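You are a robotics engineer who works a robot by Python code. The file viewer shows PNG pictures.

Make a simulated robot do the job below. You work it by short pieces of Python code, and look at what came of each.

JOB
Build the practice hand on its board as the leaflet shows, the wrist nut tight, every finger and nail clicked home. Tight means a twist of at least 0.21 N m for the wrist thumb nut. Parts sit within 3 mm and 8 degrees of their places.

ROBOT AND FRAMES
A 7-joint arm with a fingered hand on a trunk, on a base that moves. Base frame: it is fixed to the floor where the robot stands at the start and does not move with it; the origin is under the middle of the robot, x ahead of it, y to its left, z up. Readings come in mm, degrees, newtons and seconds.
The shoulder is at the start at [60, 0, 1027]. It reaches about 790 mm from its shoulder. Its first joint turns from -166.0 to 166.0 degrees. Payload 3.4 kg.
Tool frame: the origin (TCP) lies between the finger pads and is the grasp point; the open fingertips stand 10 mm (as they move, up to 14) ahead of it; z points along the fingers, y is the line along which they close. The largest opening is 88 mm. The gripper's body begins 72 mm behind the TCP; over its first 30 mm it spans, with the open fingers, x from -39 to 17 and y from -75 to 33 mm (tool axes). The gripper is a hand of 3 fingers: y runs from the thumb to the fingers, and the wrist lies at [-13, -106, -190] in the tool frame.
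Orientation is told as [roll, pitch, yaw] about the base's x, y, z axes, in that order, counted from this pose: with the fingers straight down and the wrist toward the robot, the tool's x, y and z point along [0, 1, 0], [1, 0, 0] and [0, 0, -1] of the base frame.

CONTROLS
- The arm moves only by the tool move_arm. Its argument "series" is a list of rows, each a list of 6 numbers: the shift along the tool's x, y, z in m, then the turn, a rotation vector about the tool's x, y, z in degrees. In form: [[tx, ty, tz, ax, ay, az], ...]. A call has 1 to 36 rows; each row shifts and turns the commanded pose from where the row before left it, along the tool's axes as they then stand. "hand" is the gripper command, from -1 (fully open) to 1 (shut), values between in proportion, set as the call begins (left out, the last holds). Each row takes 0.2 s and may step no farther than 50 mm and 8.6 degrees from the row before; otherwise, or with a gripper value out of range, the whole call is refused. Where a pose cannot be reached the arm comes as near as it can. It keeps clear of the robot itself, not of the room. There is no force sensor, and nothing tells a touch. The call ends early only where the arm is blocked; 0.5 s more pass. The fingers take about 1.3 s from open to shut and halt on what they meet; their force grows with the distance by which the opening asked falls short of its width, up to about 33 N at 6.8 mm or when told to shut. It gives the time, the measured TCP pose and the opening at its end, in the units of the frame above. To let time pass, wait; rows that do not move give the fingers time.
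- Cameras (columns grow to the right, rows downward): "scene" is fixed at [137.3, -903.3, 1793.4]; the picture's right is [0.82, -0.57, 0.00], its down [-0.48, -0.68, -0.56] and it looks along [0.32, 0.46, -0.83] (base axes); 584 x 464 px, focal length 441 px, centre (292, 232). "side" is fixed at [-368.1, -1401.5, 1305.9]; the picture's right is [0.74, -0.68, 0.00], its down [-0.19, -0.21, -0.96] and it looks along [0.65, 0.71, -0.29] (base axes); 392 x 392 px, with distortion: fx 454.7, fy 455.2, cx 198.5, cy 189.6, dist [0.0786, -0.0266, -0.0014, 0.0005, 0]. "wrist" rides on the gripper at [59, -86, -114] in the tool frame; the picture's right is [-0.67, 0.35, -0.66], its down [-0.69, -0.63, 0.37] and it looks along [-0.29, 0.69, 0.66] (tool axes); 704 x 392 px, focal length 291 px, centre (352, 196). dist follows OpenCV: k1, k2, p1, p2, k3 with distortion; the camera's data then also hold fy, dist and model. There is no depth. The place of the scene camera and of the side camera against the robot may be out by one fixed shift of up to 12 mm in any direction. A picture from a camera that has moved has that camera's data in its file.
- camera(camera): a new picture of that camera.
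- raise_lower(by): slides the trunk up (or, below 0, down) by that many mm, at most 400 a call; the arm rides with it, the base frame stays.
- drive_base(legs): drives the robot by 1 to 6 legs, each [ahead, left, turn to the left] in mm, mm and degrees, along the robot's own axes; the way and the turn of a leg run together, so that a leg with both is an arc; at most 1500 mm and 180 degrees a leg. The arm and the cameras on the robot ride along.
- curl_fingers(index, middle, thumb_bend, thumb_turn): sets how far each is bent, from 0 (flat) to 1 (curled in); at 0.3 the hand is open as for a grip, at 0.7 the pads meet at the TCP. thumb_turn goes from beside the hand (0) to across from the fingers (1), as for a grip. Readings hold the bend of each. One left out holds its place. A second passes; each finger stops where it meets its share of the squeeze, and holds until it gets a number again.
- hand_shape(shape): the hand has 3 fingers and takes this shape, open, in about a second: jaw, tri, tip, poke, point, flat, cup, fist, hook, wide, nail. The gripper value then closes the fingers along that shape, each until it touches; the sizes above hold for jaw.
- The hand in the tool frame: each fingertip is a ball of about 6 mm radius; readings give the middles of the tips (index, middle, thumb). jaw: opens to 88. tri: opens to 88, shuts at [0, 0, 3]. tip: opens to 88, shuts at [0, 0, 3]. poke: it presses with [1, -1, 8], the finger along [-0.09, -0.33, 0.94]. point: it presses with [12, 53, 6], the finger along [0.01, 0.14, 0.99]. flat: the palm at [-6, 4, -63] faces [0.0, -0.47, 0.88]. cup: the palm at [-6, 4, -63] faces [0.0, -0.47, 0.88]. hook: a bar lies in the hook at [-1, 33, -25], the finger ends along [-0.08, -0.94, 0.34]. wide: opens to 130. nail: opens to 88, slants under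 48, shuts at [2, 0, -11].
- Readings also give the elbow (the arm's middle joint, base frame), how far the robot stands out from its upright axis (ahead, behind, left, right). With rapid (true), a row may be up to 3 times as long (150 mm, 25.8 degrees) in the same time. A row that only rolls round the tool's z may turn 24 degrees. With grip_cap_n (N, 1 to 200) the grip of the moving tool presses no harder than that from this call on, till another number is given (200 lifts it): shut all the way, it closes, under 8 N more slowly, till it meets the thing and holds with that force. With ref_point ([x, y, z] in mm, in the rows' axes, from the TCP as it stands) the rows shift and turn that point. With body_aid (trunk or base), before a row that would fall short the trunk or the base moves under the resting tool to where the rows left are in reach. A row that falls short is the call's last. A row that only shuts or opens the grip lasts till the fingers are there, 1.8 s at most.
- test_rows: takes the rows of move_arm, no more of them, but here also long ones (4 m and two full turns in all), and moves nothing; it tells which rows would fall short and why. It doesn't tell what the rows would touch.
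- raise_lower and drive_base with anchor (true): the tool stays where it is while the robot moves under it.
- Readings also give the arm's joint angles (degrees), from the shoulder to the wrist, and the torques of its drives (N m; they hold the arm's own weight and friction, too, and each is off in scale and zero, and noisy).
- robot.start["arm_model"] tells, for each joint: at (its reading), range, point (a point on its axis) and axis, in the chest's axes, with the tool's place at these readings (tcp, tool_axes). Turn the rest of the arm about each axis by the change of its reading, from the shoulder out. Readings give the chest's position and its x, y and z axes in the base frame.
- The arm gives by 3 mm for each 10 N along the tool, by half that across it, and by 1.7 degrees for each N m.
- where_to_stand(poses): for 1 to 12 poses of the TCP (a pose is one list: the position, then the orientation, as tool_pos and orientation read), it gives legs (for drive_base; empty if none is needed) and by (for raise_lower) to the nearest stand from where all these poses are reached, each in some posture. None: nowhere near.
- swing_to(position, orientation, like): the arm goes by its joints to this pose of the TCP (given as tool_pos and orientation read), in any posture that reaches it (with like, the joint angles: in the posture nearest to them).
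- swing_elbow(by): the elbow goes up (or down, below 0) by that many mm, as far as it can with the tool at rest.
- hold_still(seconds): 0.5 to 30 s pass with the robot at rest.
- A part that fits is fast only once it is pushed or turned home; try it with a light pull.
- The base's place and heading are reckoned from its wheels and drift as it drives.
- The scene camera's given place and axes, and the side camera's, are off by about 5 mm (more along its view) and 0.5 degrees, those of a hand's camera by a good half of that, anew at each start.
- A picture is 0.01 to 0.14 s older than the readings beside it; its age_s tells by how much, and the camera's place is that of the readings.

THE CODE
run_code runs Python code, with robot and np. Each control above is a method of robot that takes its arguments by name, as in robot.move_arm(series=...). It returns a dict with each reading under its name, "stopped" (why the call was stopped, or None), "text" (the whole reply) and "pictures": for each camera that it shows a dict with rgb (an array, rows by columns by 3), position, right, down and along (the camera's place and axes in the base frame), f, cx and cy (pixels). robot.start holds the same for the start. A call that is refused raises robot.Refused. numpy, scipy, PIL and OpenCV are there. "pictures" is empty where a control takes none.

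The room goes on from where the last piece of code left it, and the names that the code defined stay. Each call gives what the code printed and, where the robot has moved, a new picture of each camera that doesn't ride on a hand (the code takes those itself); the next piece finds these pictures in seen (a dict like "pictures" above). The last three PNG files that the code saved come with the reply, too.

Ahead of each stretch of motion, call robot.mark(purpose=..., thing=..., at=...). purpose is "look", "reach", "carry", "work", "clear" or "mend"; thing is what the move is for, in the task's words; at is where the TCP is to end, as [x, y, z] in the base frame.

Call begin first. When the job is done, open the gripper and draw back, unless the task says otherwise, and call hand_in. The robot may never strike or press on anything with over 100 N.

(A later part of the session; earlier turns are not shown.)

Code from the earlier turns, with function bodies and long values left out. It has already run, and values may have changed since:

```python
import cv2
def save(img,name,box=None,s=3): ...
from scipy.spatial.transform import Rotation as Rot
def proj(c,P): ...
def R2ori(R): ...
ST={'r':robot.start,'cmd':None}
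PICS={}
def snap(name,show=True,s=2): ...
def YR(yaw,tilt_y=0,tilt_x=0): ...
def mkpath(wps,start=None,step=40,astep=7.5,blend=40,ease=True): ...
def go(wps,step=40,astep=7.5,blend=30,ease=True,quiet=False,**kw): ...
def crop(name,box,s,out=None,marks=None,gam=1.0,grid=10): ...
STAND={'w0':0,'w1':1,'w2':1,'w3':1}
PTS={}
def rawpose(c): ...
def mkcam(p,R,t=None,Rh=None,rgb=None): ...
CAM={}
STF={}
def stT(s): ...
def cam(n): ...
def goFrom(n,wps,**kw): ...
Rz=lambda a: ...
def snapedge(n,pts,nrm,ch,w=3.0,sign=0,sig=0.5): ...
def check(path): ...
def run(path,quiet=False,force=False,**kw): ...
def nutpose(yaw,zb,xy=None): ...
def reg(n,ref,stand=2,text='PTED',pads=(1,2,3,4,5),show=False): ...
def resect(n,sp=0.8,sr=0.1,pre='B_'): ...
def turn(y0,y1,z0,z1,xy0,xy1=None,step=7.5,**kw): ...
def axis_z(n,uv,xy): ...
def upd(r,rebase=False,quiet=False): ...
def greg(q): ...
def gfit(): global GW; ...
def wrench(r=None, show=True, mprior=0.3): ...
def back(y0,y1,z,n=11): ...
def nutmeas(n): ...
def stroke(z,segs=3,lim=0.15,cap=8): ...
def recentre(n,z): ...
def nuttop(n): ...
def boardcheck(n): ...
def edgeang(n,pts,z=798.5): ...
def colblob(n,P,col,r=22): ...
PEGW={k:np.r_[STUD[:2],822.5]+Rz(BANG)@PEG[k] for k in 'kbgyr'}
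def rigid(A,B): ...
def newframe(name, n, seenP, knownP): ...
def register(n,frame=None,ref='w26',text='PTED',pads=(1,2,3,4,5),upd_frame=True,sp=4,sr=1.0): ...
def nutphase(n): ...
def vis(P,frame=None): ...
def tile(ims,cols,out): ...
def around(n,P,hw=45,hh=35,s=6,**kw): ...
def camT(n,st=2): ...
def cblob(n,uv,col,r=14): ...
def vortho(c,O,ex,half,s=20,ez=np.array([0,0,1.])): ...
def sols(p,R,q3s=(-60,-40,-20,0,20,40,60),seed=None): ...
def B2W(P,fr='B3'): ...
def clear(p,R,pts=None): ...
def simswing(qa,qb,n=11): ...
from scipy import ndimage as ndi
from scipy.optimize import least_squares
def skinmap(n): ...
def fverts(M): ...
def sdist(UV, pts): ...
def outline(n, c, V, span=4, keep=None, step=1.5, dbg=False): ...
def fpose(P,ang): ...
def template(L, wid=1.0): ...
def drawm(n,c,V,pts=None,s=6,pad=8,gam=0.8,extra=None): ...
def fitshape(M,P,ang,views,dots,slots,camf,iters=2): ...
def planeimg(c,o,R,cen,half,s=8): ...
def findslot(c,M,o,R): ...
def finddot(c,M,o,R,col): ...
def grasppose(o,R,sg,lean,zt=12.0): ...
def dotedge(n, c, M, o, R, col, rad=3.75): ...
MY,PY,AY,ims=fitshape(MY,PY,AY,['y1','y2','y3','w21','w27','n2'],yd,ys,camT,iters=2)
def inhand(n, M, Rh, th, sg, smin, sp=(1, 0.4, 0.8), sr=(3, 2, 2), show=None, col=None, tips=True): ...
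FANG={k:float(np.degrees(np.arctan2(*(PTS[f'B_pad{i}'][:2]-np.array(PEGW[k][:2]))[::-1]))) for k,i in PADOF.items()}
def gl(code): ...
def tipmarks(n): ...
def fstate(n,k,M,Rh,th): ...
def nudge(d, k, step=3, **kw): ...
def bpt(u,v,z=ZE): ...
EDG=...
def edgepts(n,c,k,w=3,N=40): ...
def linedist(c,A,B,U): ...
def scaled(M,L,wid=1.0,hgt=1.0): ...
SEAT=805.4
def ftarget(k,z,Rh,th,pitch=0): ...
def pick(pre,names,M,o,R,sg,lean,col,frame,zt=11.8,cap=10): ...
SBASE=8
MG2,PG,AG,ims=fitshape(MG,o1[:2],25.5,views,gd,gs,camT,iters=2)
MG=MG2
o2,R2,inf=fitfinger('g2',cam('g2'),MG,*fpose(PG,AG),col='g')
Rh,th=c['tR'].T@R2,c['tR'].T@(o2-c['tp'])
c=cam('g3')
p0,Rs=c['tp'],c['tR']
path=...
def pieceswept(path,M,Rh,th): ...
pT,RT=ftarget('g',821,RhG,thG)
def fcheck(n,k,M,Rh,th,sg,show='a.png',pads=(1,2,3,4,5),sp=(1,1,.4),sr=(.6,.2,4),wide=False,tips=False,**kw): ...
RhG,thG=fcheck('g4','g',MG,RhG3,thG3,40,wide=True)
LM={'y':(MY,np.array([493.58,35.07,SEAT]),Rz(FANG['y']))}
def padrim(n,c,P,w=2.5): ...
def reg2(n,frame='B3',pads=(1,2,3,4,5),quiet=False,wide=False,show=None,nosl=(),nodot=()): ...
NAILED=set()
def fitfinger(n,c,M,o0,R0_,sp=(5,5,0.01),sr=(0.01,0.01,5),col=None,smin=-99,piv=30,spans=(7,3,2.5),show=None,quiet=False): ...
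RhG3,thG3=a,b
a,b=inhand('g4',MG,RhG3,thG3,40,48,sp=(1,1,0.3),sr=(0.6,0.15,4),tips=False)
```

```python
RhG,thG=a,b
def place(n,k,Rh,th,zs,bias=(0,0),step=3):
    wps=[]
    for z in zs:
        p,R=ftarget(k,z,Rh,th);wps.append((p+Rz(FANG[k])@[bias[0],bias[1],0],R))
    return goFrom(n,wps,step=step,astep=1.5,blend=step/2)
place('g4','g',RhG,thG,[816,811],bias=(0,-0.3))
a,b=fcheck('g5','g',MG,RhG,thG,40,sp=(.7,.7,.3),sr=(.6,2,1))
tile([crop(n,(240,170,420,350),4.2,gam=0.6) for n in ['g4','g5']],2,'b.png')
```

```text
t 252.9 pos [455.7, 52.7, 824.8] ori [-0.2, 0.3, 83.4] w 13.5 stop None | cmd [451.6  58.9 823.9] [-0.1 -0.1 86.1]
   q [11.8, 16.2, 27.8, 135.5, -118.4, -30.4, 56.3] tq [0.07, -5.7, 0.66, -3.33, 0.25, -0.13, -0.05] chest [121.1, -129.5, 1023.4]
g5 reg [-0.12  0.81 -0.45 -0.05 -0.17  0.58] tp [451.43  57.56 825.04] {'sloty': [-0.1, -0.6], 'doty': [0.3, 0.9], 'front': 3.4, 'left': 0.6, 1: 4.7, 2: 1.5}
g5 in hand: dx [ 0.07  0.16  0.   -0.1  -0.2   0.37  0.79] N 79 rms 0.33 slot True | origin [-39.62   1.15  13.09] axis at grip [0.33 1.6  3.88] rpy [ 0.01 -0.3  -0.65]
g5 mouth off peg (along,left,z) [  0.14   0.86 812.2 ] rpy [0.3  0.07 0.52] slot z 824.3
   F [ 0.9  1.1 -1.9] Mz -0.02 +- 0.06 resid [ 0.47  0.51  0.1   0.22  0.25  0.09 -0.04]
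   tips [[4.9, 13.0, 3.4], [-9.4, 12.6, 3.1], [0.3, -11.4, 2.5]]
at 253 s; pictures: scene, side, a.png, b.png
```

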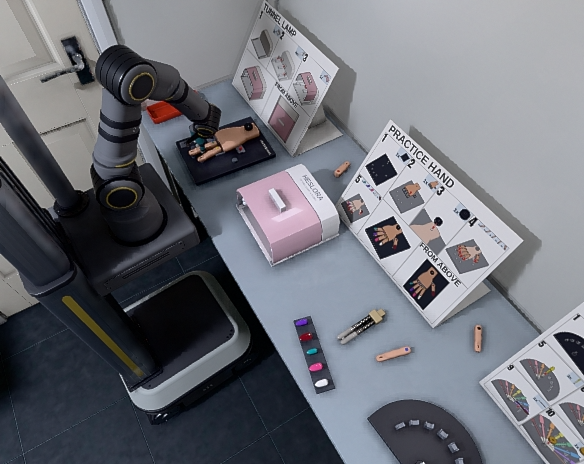

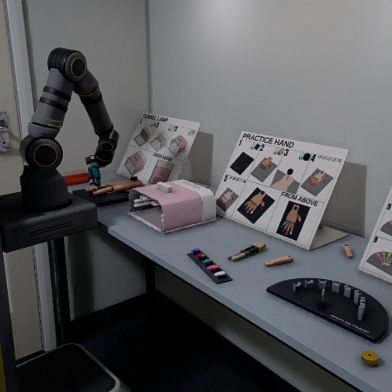

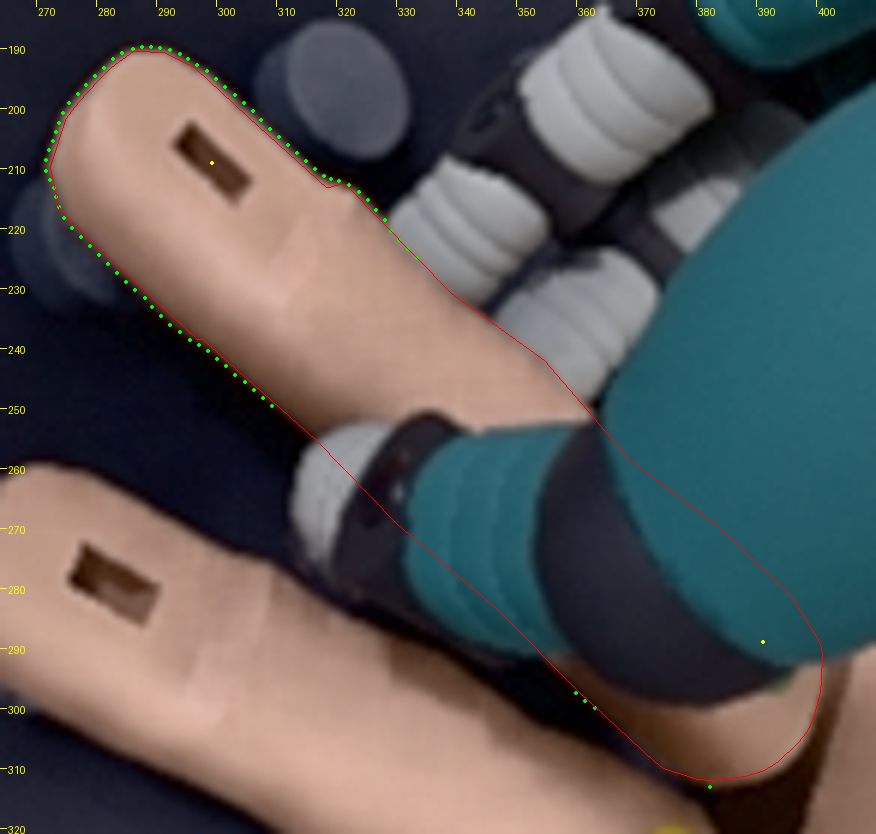

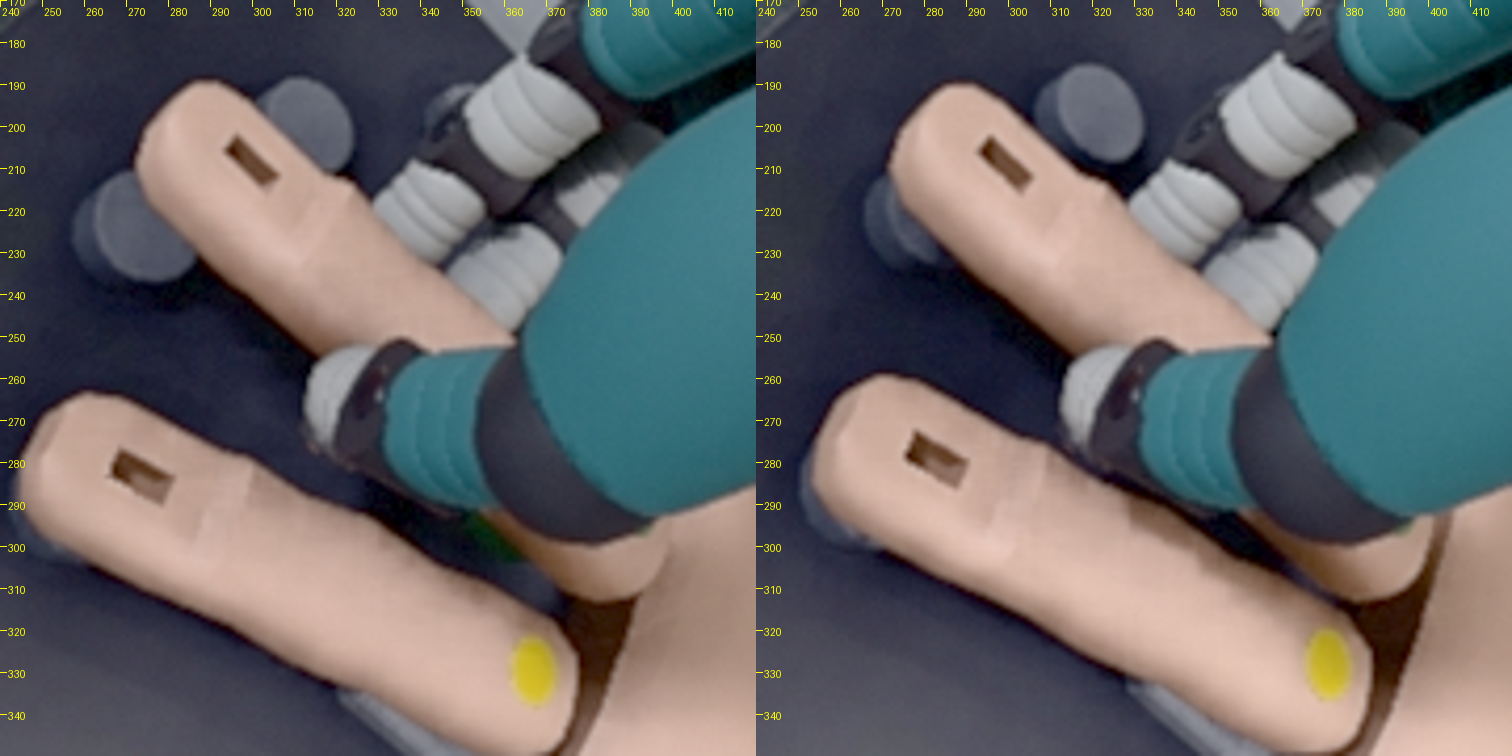

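```python
nudge([0,-0.6,-3.2],'g')
a,b=fcheck('g6','g',MG,RhG,thG,40,sp=(.7,.7,.3),sr=(.6,2,1),pads=(2,3))
tile([crop(n,(240,170,420,350),4.2,gam=0.6) for n in ['g5','g6']],2,'b.png')
```

```text
t 253.6 pos [455.0, 52.3, 822.6] ori [-0.3, 0.3, 83.4] w 13.5 stop None | cmd [451.7  59.4 820.7] [-0.1 -0.1 86.1]
   q [11.7, 16.6, 27.9, 135.5, -117.9, -30.0, 55.6] tq [-0.11, -5.56, 0.8, -3.37, 0.24, -0.11, -0.05] chest [121.1, -129.6, 1023.4]
g6 reg [-0.25  0.43  0.01 -0.02 -0.2  -0.22] tp [451.31  57.84 822.83] {'sloty': [-0.1, -0.5], 'doty': [0.3, 0.7], 'front': 2.3, 'left': 0.4, 2: 1.7}
g6 in hand: dx [ 0.12  0.33 -0.02 -0.15  1.99  0.31  0.68] N 78 rms 0.28 slot True | origin [-39.89   0.94  11.58] axis at grip [0.38 1.43 3.9 ] rpy [-0.04  1.89 -0.71]
g6 mouth off peg (along,left,z) [ -0.01   0.93 811.65] rpy [0.28 2.41 0.29] slot z 820.9
   F [ 1.2  1.7 -2.7] Mz -0.02 +- 0.06 resid [ 0.29  0.69  0.22  0.15  0.24  0.11 -0.04]
   tips [[4.9, 13.0, 3.4], [-9.4, 12.6, 3.1], [0.3, -11.4, 2.5]]
at 254 s; pictures: scene, side, a.png, b.png
```

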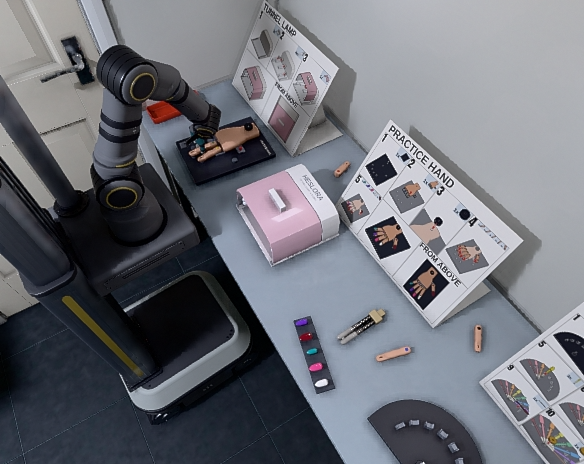

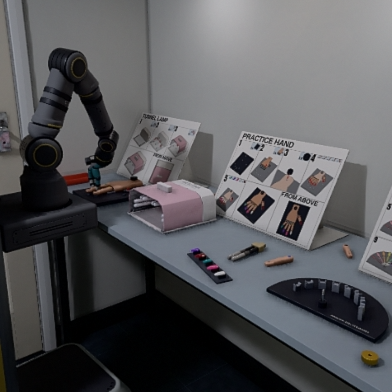

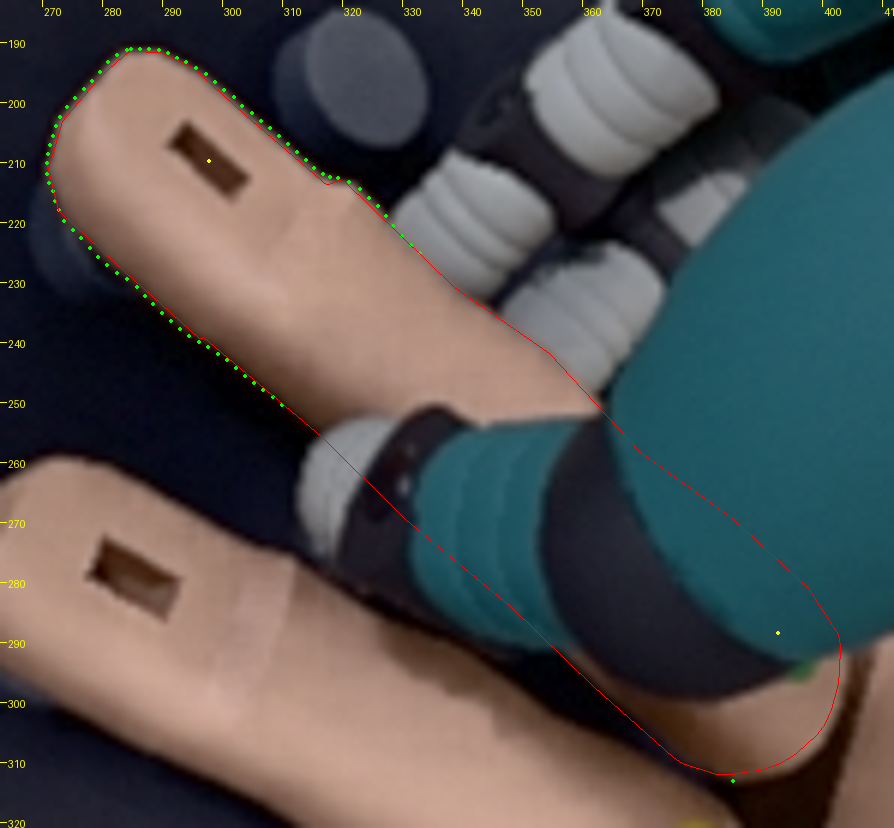

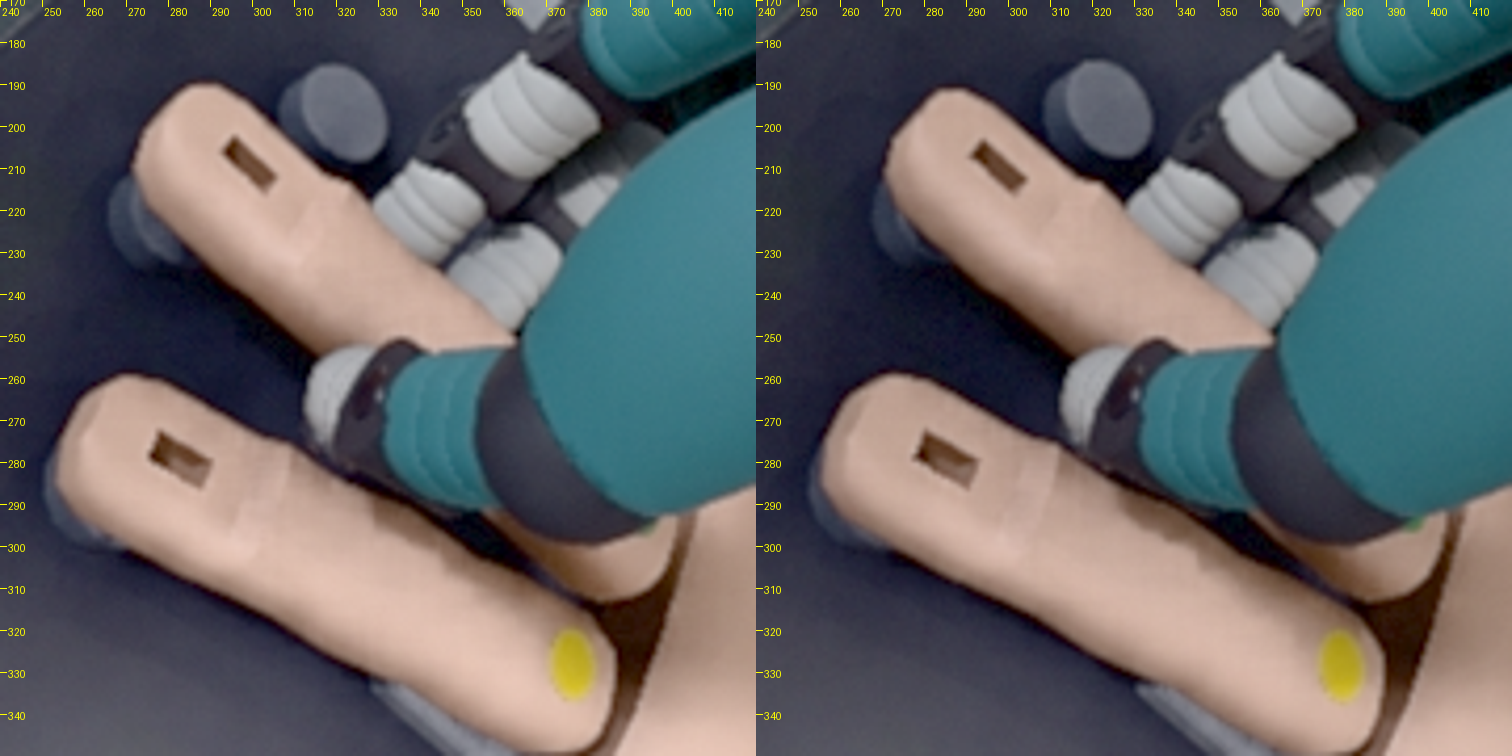

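```python
p,R=ST['cmd'];Rk=Rz(FANG['g'])
run([(p+Rk@[0,-0.8,0.3],R),(p+Rk@[0,-1.4,0],R),(p+Rk@[0,-1.4,-1.5],R)])
a,b=fcheck('g7','g',MG,a,b,40,sp=(.7,.7,.3),sr=(.6,2,1),pads=(2,3))
tile([crop(n,(240,170,420,350),4.2,gam=0.6) for n in ['g6','g7']],2,'b.png')
```

```text
t 254.4 pos [454.5, 54.3, 821.5] ori [-0.3, 0.3, 83.4] w 13.5 stop None | cmd [451.8  60.8 819.2] [-0.1 -0.1 86.1]
   q [11.6, 17.0, 28.0, 135.5, -117.6, -29.6, 55.5] tq [-0.36, -5.47, 1.08, -3.12, 0.24, -0.2, -0.04] chest [121.1, -129.6, 1023.4]
g7 reg [ 0.94 -0.71  0.55 -0.01 -0.21  0.07] tp [451.34  59.38 821.49] {'sloty': [-0.2, -0.5], 'doty': [0.5, 0.9], 'front': 2.0, 'left': 0.8, 2: 1.7}
g7 in hand: dx [ 0.06 -0.03  0.1  -0.1   1.14 -0.71  0.66] N 81 rms 0.36 slot True | origin [-39.97   0.48  10.68] axis at grip [0.44 1.46 3.81] rpy [-0.17  3.02 -1.43]
g7 mouth off peg (along,left,z) [  0.03  -0.22 811.21] rpy [ 0.08  3.51 -0.33] slot z 819.2
   F [ 0.8  2.3 -3.2] Mz -0.02 +- 0.06 resid [ 0.04  0.81  0.47  0.37  0.24  0.02 -0.03]
   tips [[4.9, 13.0, 3.4], [-9.4, 12.6, 3.1], [0.3, -11.4, 2.5]]
at 254 s; pictures: scene, side, a.png, b.png
```

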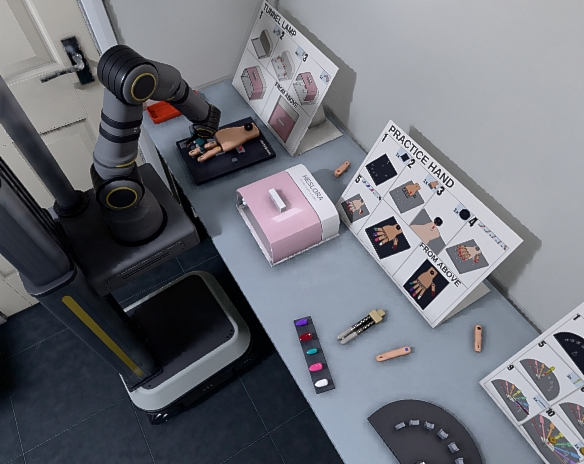

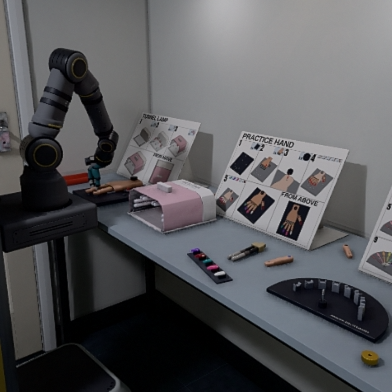

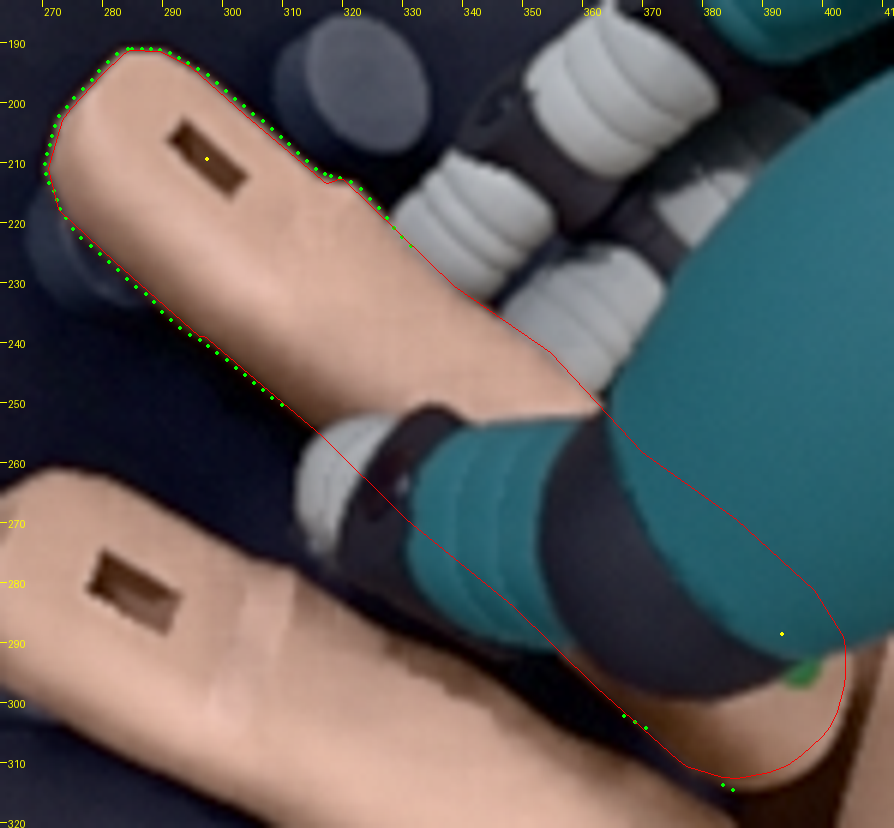

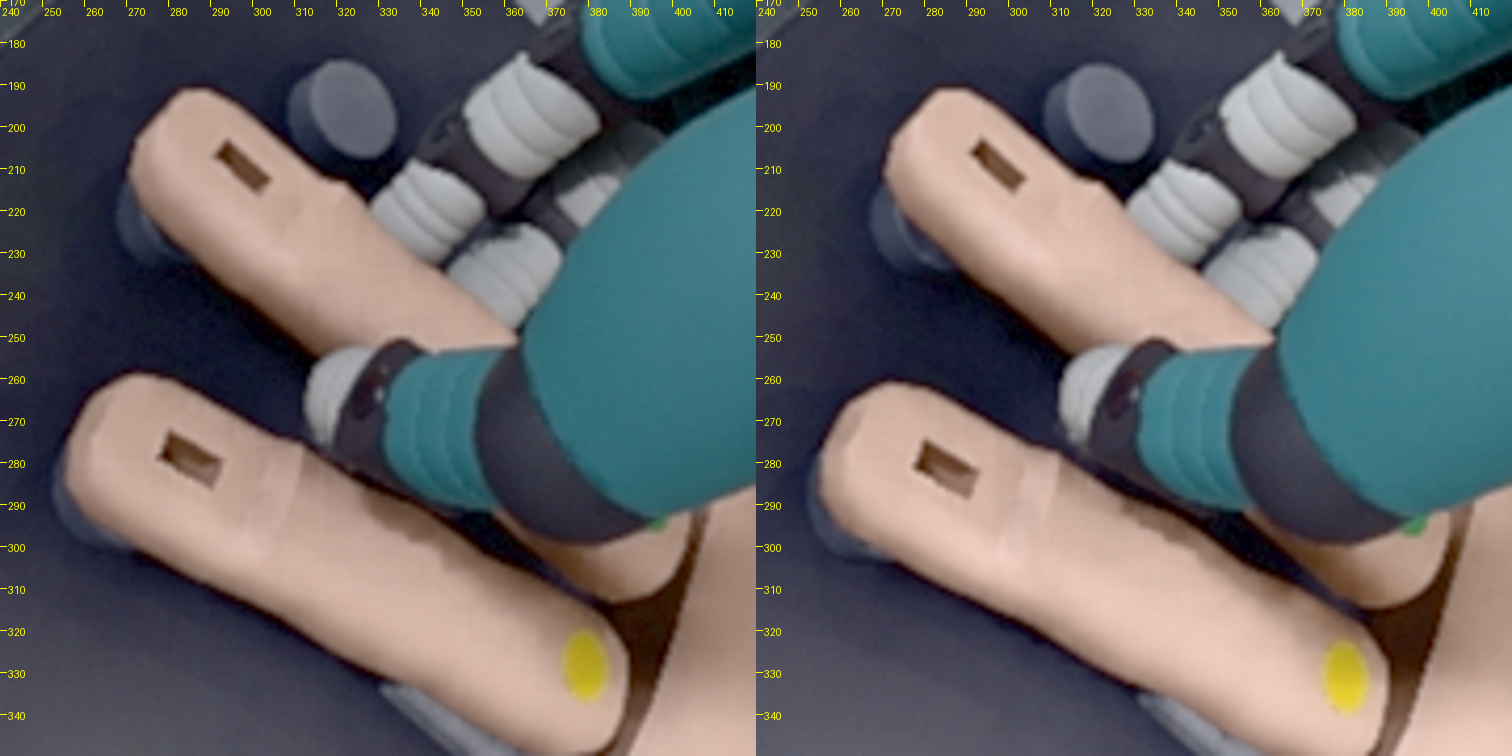

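```python
nudge([0,0.2,-3],'g',step=1.5)
a,b=fcheck('g8','g',MG,a,b,40,sp=(.7,.7,.5),sr=(.6,3,1),pads=(2,3))
tile([crop(n,(240,170,420,350),4.2,gam=0.6) for n in ['g7','g8']],2,'b.png')
```

```text
t 255.3 pos [453.5, 54.7, 819.6] ori [-0.3, 0.2, 83.4] w 13.6 stop None | cmd [451.8  60.6 816.2] [-0.1 -0.1 86.1]
   q [11.7, 17.4, 28.0, 135.4, -117.3, -29.4, 54.8] tq [0.24, -4.44, -0.04, -2.01, -0.14, 0.33, -0.1] chest [120.8, -129.5, 1023.4]
g8 reg [ 0.82 -0.44 -0.5  -0.04 -0.21 -0.02] tp [451.26  59.05 819.88] {'sloty': [-0.2, -0.8], 'doty': [0.3, 0.4], 'front': 2.2, 'left': 0.8, 2: 1.5}
g8 in hand: dx [-0.06 -0.29  0.33 -0.11  1.43 -0.52  0.67] N 77 rms 0.34 slot True | origin [-40.16   0.41   9.34] axis at grip [0.4  1.75 3.47] rpy [-0.32  4.45 -1.96]
g8 mouth off peg (along,left,z) [ -0.11   0.19 811.02] rpy [-0.14  5.   -0.89] slot z 817.2
   F [ 0.8  0.1 -7.6] Mz -0.02 +- 0.06 resid [ 0.64  1.9  -0.64  1.45 -0.14  0.56 -0.09]
   tips [[4.9, 13.0, 3.4], [-9.4, 12.6, 3.1], [0.3, -11.4, 2.5]]
at 255 s; pictures: scene, side, a.png, b.png
```

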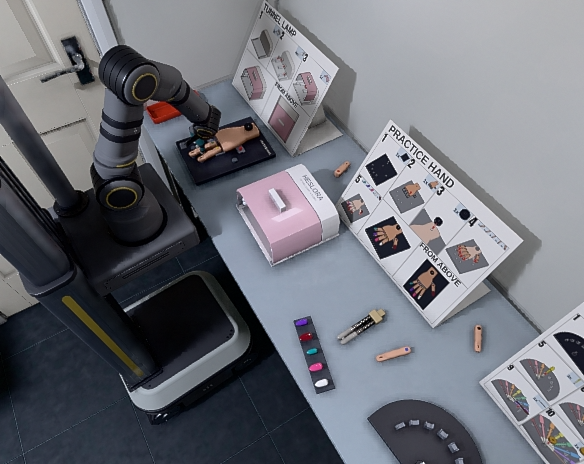

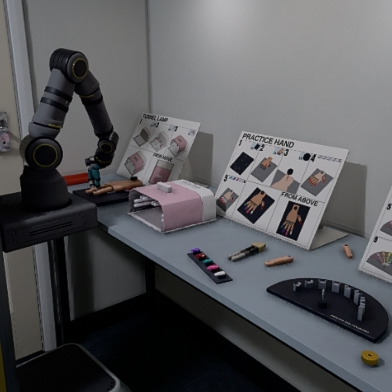

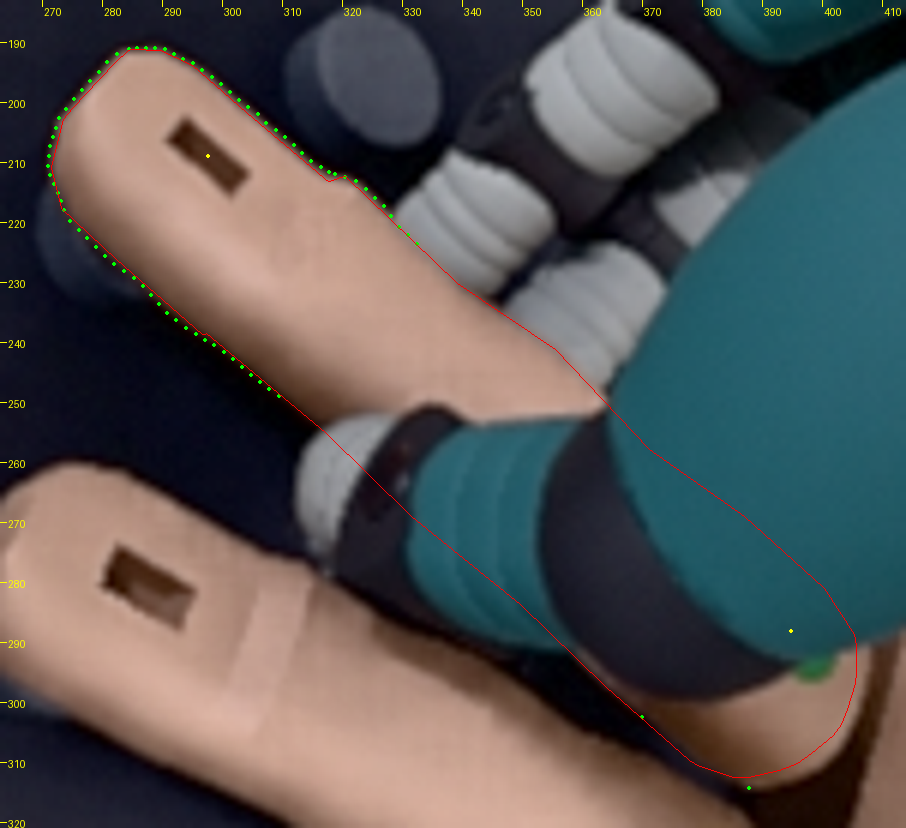

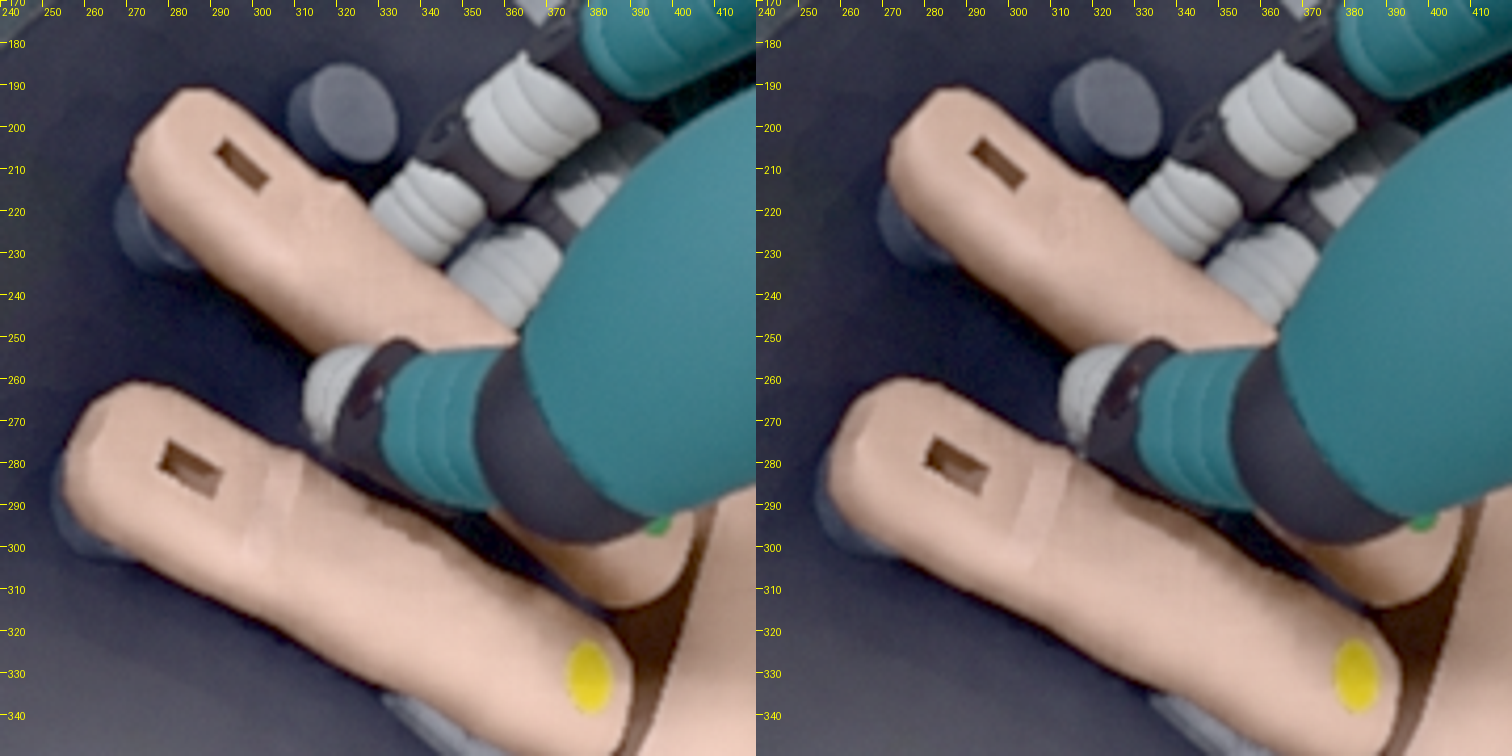

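```python
def modeloutline(c,V,step=1.5):
    UV=proj(c,V);S=4;lo=np.floor(UV.reshape(-1,2).min(0))-3;hi=np.ceil(UV.reshape(-1,2).max(0))+3
    m=np.zeros((int((hi-lo)[1]*S),int((hi-lo)[0]*S)),np.uint8)
    for k in range(len(UV)-1): cv2.fillConvexPoly(m,cv2.convexHull(np.round(((np.r_[UV[k],UV[k+1]]-lo)*S-.5)*16).astype(np.int32)),1,shift=4)
    ct=max(cv2.findContours(m,cv2.RETR_EXTERNAL,cv2.CHAIN_APPROX_NONE)[0],key=len)[:,0].astype(float)
    ct=(ndi.gaussian_filter1d(ct,4,axis=0,mode='wrap')+.5)/S+lo;tg=np.roll(ct,-3,0)-np.roll(ct,3,0);nr=np.c_[-tg[:,1],tg[:,0]];nr/=np.linalg.norm(nr,axis=1)[:,None]
    if sdist(UV,ct+nr).mean()<sdist(UV,ct-nr).mean(): nr=-nr
    return ct[::int(step*S)],nr[::int(step*S)]
outline_chroma=outline
def outline(n,c,V,span=4,keep=None,step=1.5):
    # strongest fall of the red channel along the normals of the model outline; inside must be skin
    a=np.asarray(PICS[n]['rgb']).astype(float);out=[];ts=np.arange(-span-1.5,span+1.51,0.1);Rr=ndi.gaussian_filter(a[...,0]*0.7+a[...,1]*0.3,0.5);g=a[...,0]-a[...,2]
    for p,d in zip(*modeloutline(c,V,step)):
        q=p+ts[:,None]*d
        if q.min()<1 or q[:,0].max()>703 or q[:,1].max()>391 or (keep is not None and not keep(p)): continue
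        f=lambda im,o=1:ndi.map_coordinates(im,[q[:,1]-.5,q[:,0]-.5],order=o,prefilter=False)
        v=f(Rr,3);sk=f(g);dv_=np.gradient(v,ts);cg=-np.gradient(f(g,3),ts)
        if sk[:8].mean()<20: continue
        use=-dv_ if (-dv_[15:-15]).max()>0.8*cg[15:-15].max() else cg
        i=15+np.argmax(use[15:-15])
        if i<=15 or i>=len(ts)-16 or use[i]<5 or sk[max(i-20,0)]<15: continue
        out.append(p+ts[i]*d)
    return np.array(out).reshape(-1,2)
a3,b3=inhand('g3',MG,RhG3,thG3,40,48,sp=(1,1,0.3),sr=(0.6,0.15,4),tips=False,show='a.png')
aa,bb=a3,b3
for n in ['g4','g5','g6','g7','g8']:
    aa,bb=inhand(n,MG,aa,bb,40,48,sp=(.7,.7,0.4),sr=(0.6,3,3),tips=False,show='b.png');fstate(n,'g',MG,aa,bb)
```

```text
g3 in hand: dx [-0.07  0.02 -0.03  0.09 -0.01  0.05 -0.  ] N 103 rms 0.53 slot True | origin [-39.87   1.25  13.  ] axis at grip [0.11 1.83 3.94] rpy [ 0.03 -0.09 -0.82]
g4 in hand: dx [ 0.26  0.24  0.15  0.02 -0.65 -0.07  0.17] N 105 rms 0.36 slot True | origin [-39.5    0.96  13.31] axis at grip [0.38 1.59 3.79] rpy [ 0.04 -0.74 -0.89]
g4 mouth off peg (along,left,z) [ -1.01   0.2  817.68] rpy [ 0.25 -0.27 -0.6 ] slot z 830.2
g5 in hand: dx [-0.02  0.14  0.16 -0.15  0.68  0.09  0.18] N 108 rms 0.36 slot True | origin [-39.63   0.91  12.67] axis at grip [0.36 1.45 3.63] rpy [-0.11 -0.05 -0.8 ]
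g5 mouth off peg (along,left,z) [  0.14   1.1  812.62] rpy [0.18 0.32 0.38] slot z 824.5
g6 in hand: dx [ 0.02  0.15  0.2  -0.17  2.97 -0.24  0.11] N 106 rms 0.34 slot True | origin [-40.02   0.6   10.39] axis at grip [0.38 1.3  3.43] rpy [-0.28  2.91 -1.05]
g6 mouth off peg (along,left,z) [ -0.13   1.26 812.86] rpy [ 0.03  3.43 -0.04] slot z 820.9
g7 in hand: dx [ 0.06  0.24  0.16 -0.16  1.19 -1.27  0.08] N 110 rms 0.35 slot True | origin [-40.06  -0.51   9.39] axis at grip [0.45 1.05 3.27] rpy [-0.53  4.1  -2.32]
g7 mouth off peg (along,left,z) [ -0.07   0.77 812.53] rpy [-0.28  4.58 -1.23] slot z 819.2
g8 in hand: dx [-0.05 -0.43  0.38 -0.12  2.12 -0.6   0.09] N 109 rms 0.39 slot True | origin [-40.28  -0.5    7.51] axis at grip [0.41 1.48 2.89] rpy [-0.7   6.21 -2.94]
g8 mouth off peg (along,left,z) [ -0.22   1.12 812.89] rpy [-0.53  6.77 -1.87] slot z 816.9
at 255 s; pictures: a.png, b.png
```

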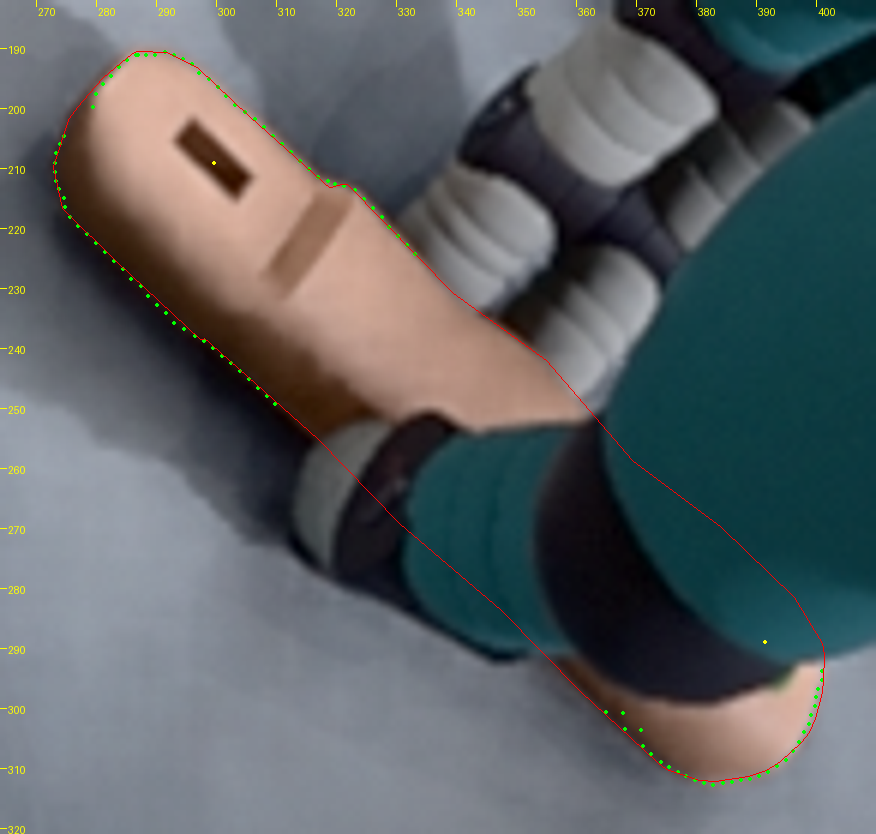

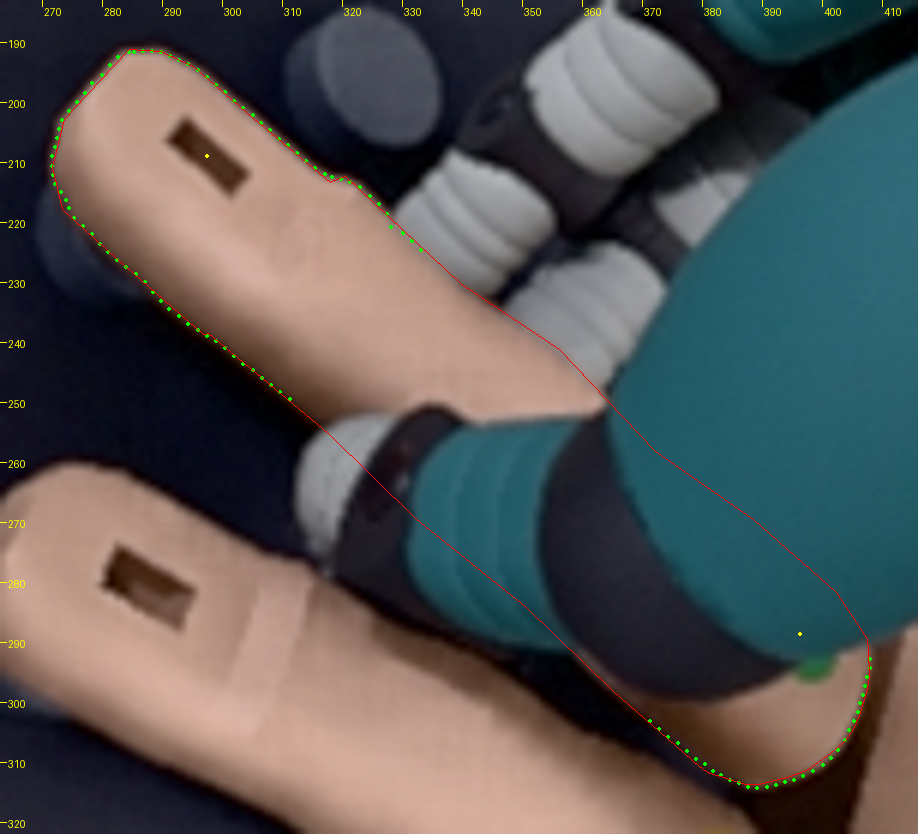

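```python
robot.mark(purpose='mend',thing='middle finger (green dot)',at=[455,55,826])
pT,RT=ftarget('g',815.6,aa,bb);c=cam('g8');p,R=ST['cmd']
print(pT,R2ori(RT),c['tp'],p)
# the arm is sprung 2.5 mm above its aim: start from the aim, not from the measured place
ST['cmd']=(c['tp']+[0,0,-2.6],c['tR'].copy())
go([(c['tp']+[0,0,2],c['tR']),(pT,RT)],step=3,astep=2.5,blend=1.5)
a,b=fcheck('g9','g',MG,aa,bb,40,sp=(.7,1,.4),sr=(.6,2,3),pads=(2,3))
tile([crop(n,(240,170,420,350),4.2,gam=0.6) for n in ['g8','g9']],2,'b.png')
```

```text
[452.2  58.8 827.4] [ 6.2  0.4 88. ] [451.3  59.1 819.9] [451.8  60.6 816.2]
t 256.8 pos [454.7, 53.8, 828.8] ori [6.6, 0.6, 85.6] w 13.6 stop None | cmd [452.2  58.8 827.4] [ 6.2  0.4 88. ]
   q [8.8, 19.5, 23.9, 129.6, -128.4, -37.8, 67.2] tq [-0.56, -6.52, 0.57, -3.75, 0.16, -0.27, 0.03] chest [121.2, -129.6, 1023.3]
g9 reg [-0.32  0.17 -0.34 -0.02 -0.22 -0.1 ] tp [451.42  58.31 828.05] {'sloty': [-0.3, -1.2], 'doty': [0.3, 0.2], 'front': 2.3, 'left': 0.6, 2: 1.5, 3: 0.6}
g9 in hand: dx [ 0.03  0.96 -0.04 -0.1  -4.09  2.26  0.01] N 108 rms 0.31 slot True | origin [-39.82   0.18  10.44] axis at grip [0.49 0.52 2.94] rpy [-0.63  2.14 -0.63]
g9 mouth off peg (along,left,z) [  1.55  -0.1  813.14] rpy [ 0.01 -4.28  2.38] slot z 830.5
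   F [ 0.2  0.8 -0.4] Mz -0.03 +- 0.06 resid [-0.16  0.4  -0.04 -0.12  0.14 -0.04  0.03]
   tips [[4.9, 13.0, 3.4], [-9.4, 12.6, 3.1], [0.3, -11.4, 2.5]]
at 257 s; pictures: scene, side, a.png, b.png
```

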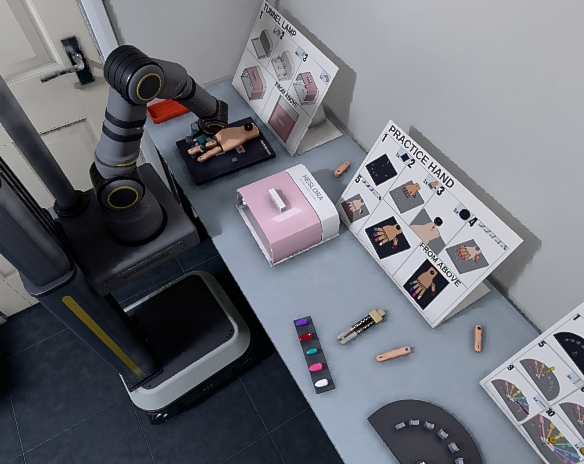

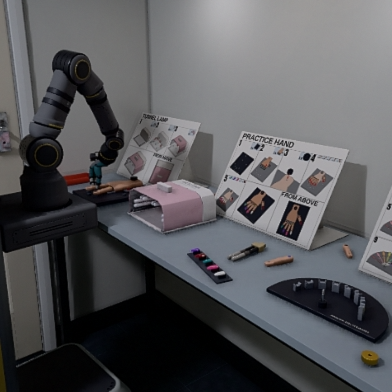

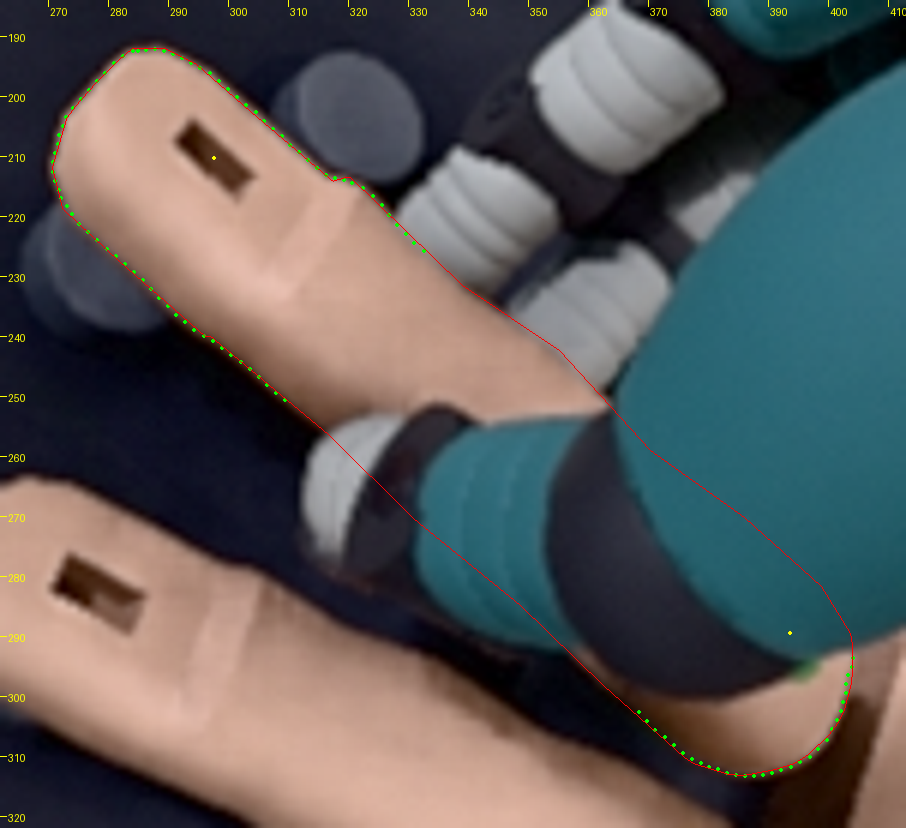

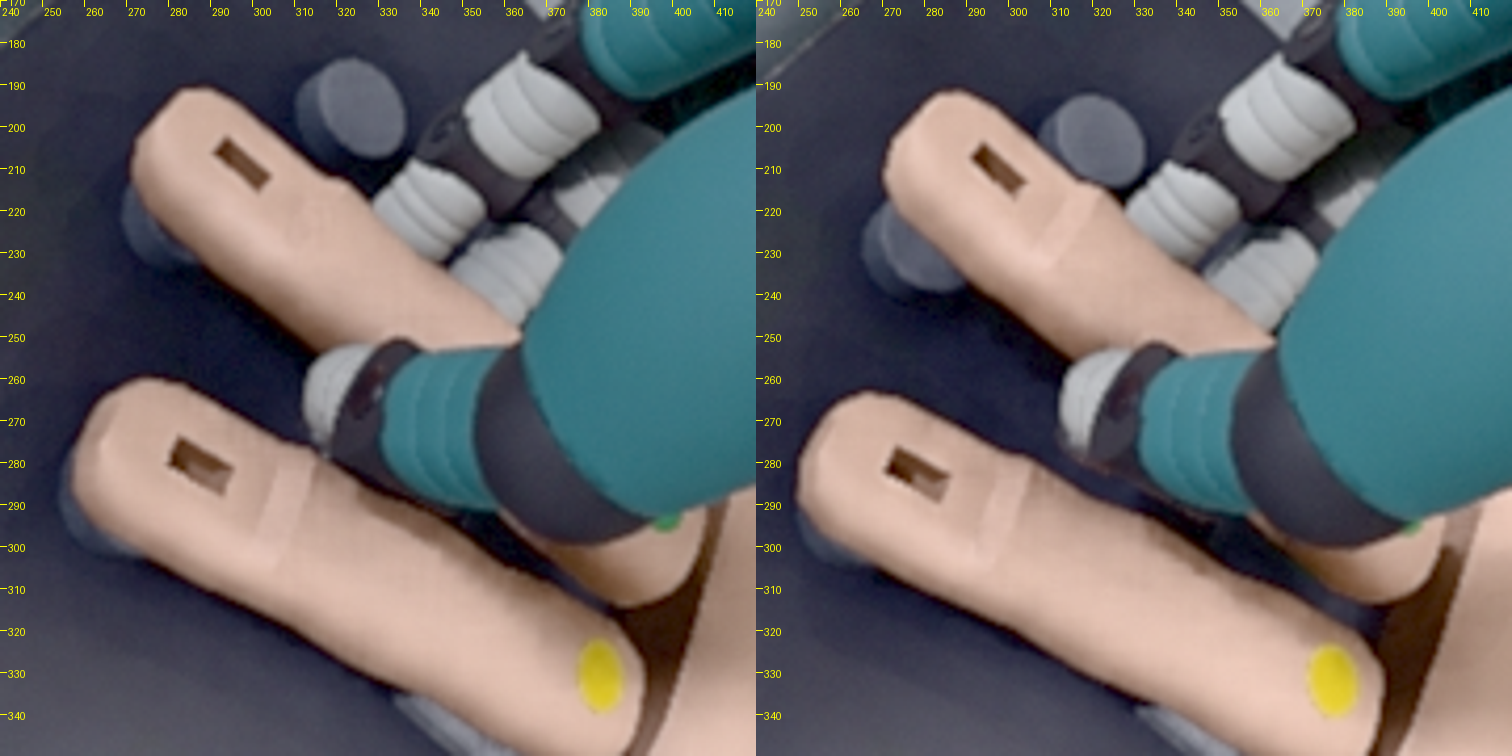

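```python
def pegbox(k,P=None,hl=5,hw=2.75,ch=1.0,z1=814.2,z0=805.4):
    P=PEGW[k][:2] if P is None else P;Rk=Rz(FANG[k]);rg=lambda l,w,z:np.array([np.r_[P,z]+Rk@[sx*l,sy*w,0] for sx,sy in((1,1),(1,-1),(-1,-1),(-1,1))])
    return np.array([rg(hl,hw,z0),rg(hl,hw,z1-ch),rg(hl-ch,hw-ch,z1)])
def pegview(n,k,c=None,hw=18,s=12,gam=0.6,**kw):
    from PIL import ImageDraw
    c=c or cam(n);Bx=proj(c,pegbox(k,**kw));u=Bx.reshape(-1,2).mean(0).round().astype(int);lo=u-hw;im=crop(n,(*lo,*(u+hw)),s,gam=gam);d=ImageDraw.Draw(im)
    for x,y in ((Bx.reshape(-1,2)-lo)*s): d.ellipse([x-2,y-2,x+2,y+2],fill=(255,255,255))
    d.text((im.width-60,im.height-14),n+' '+k,fill=(255,255,255));return im
reg2('w45');
tile([pegview(n,k,s=11) for n,k in [('w45','y'),('w45','g'),('w45','b'),('w45','k'),('y12','g'),('y12','b'),('g4','g'),('w45','r'),('w22','y'),('w22','g'),('w22','b'),('w22','k')]],4,'a.png')
reg2('g9',pads=(2,3))
```

```text
w45 reg [-0.68  1.4  -0.5  -0.04  0.02  0.53] tp [606.13  59.08 856.12] {'left': 1.1, 1: 0.5, 2: 0.5, 3: 0.3, 5: 0.4}
g9 reg [ 0.68  0.04 -0.34 -0.02 -0.22 -0.52] tp [451.43  58.3  828.05] {'sloty': [-0.3, -1.2], 'doty': [0.3, 0.2], 'front': 2.4, 'left': 0.6, 2: 1.4, 3: 0.6}
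at 257 s; pictures: a.png
```

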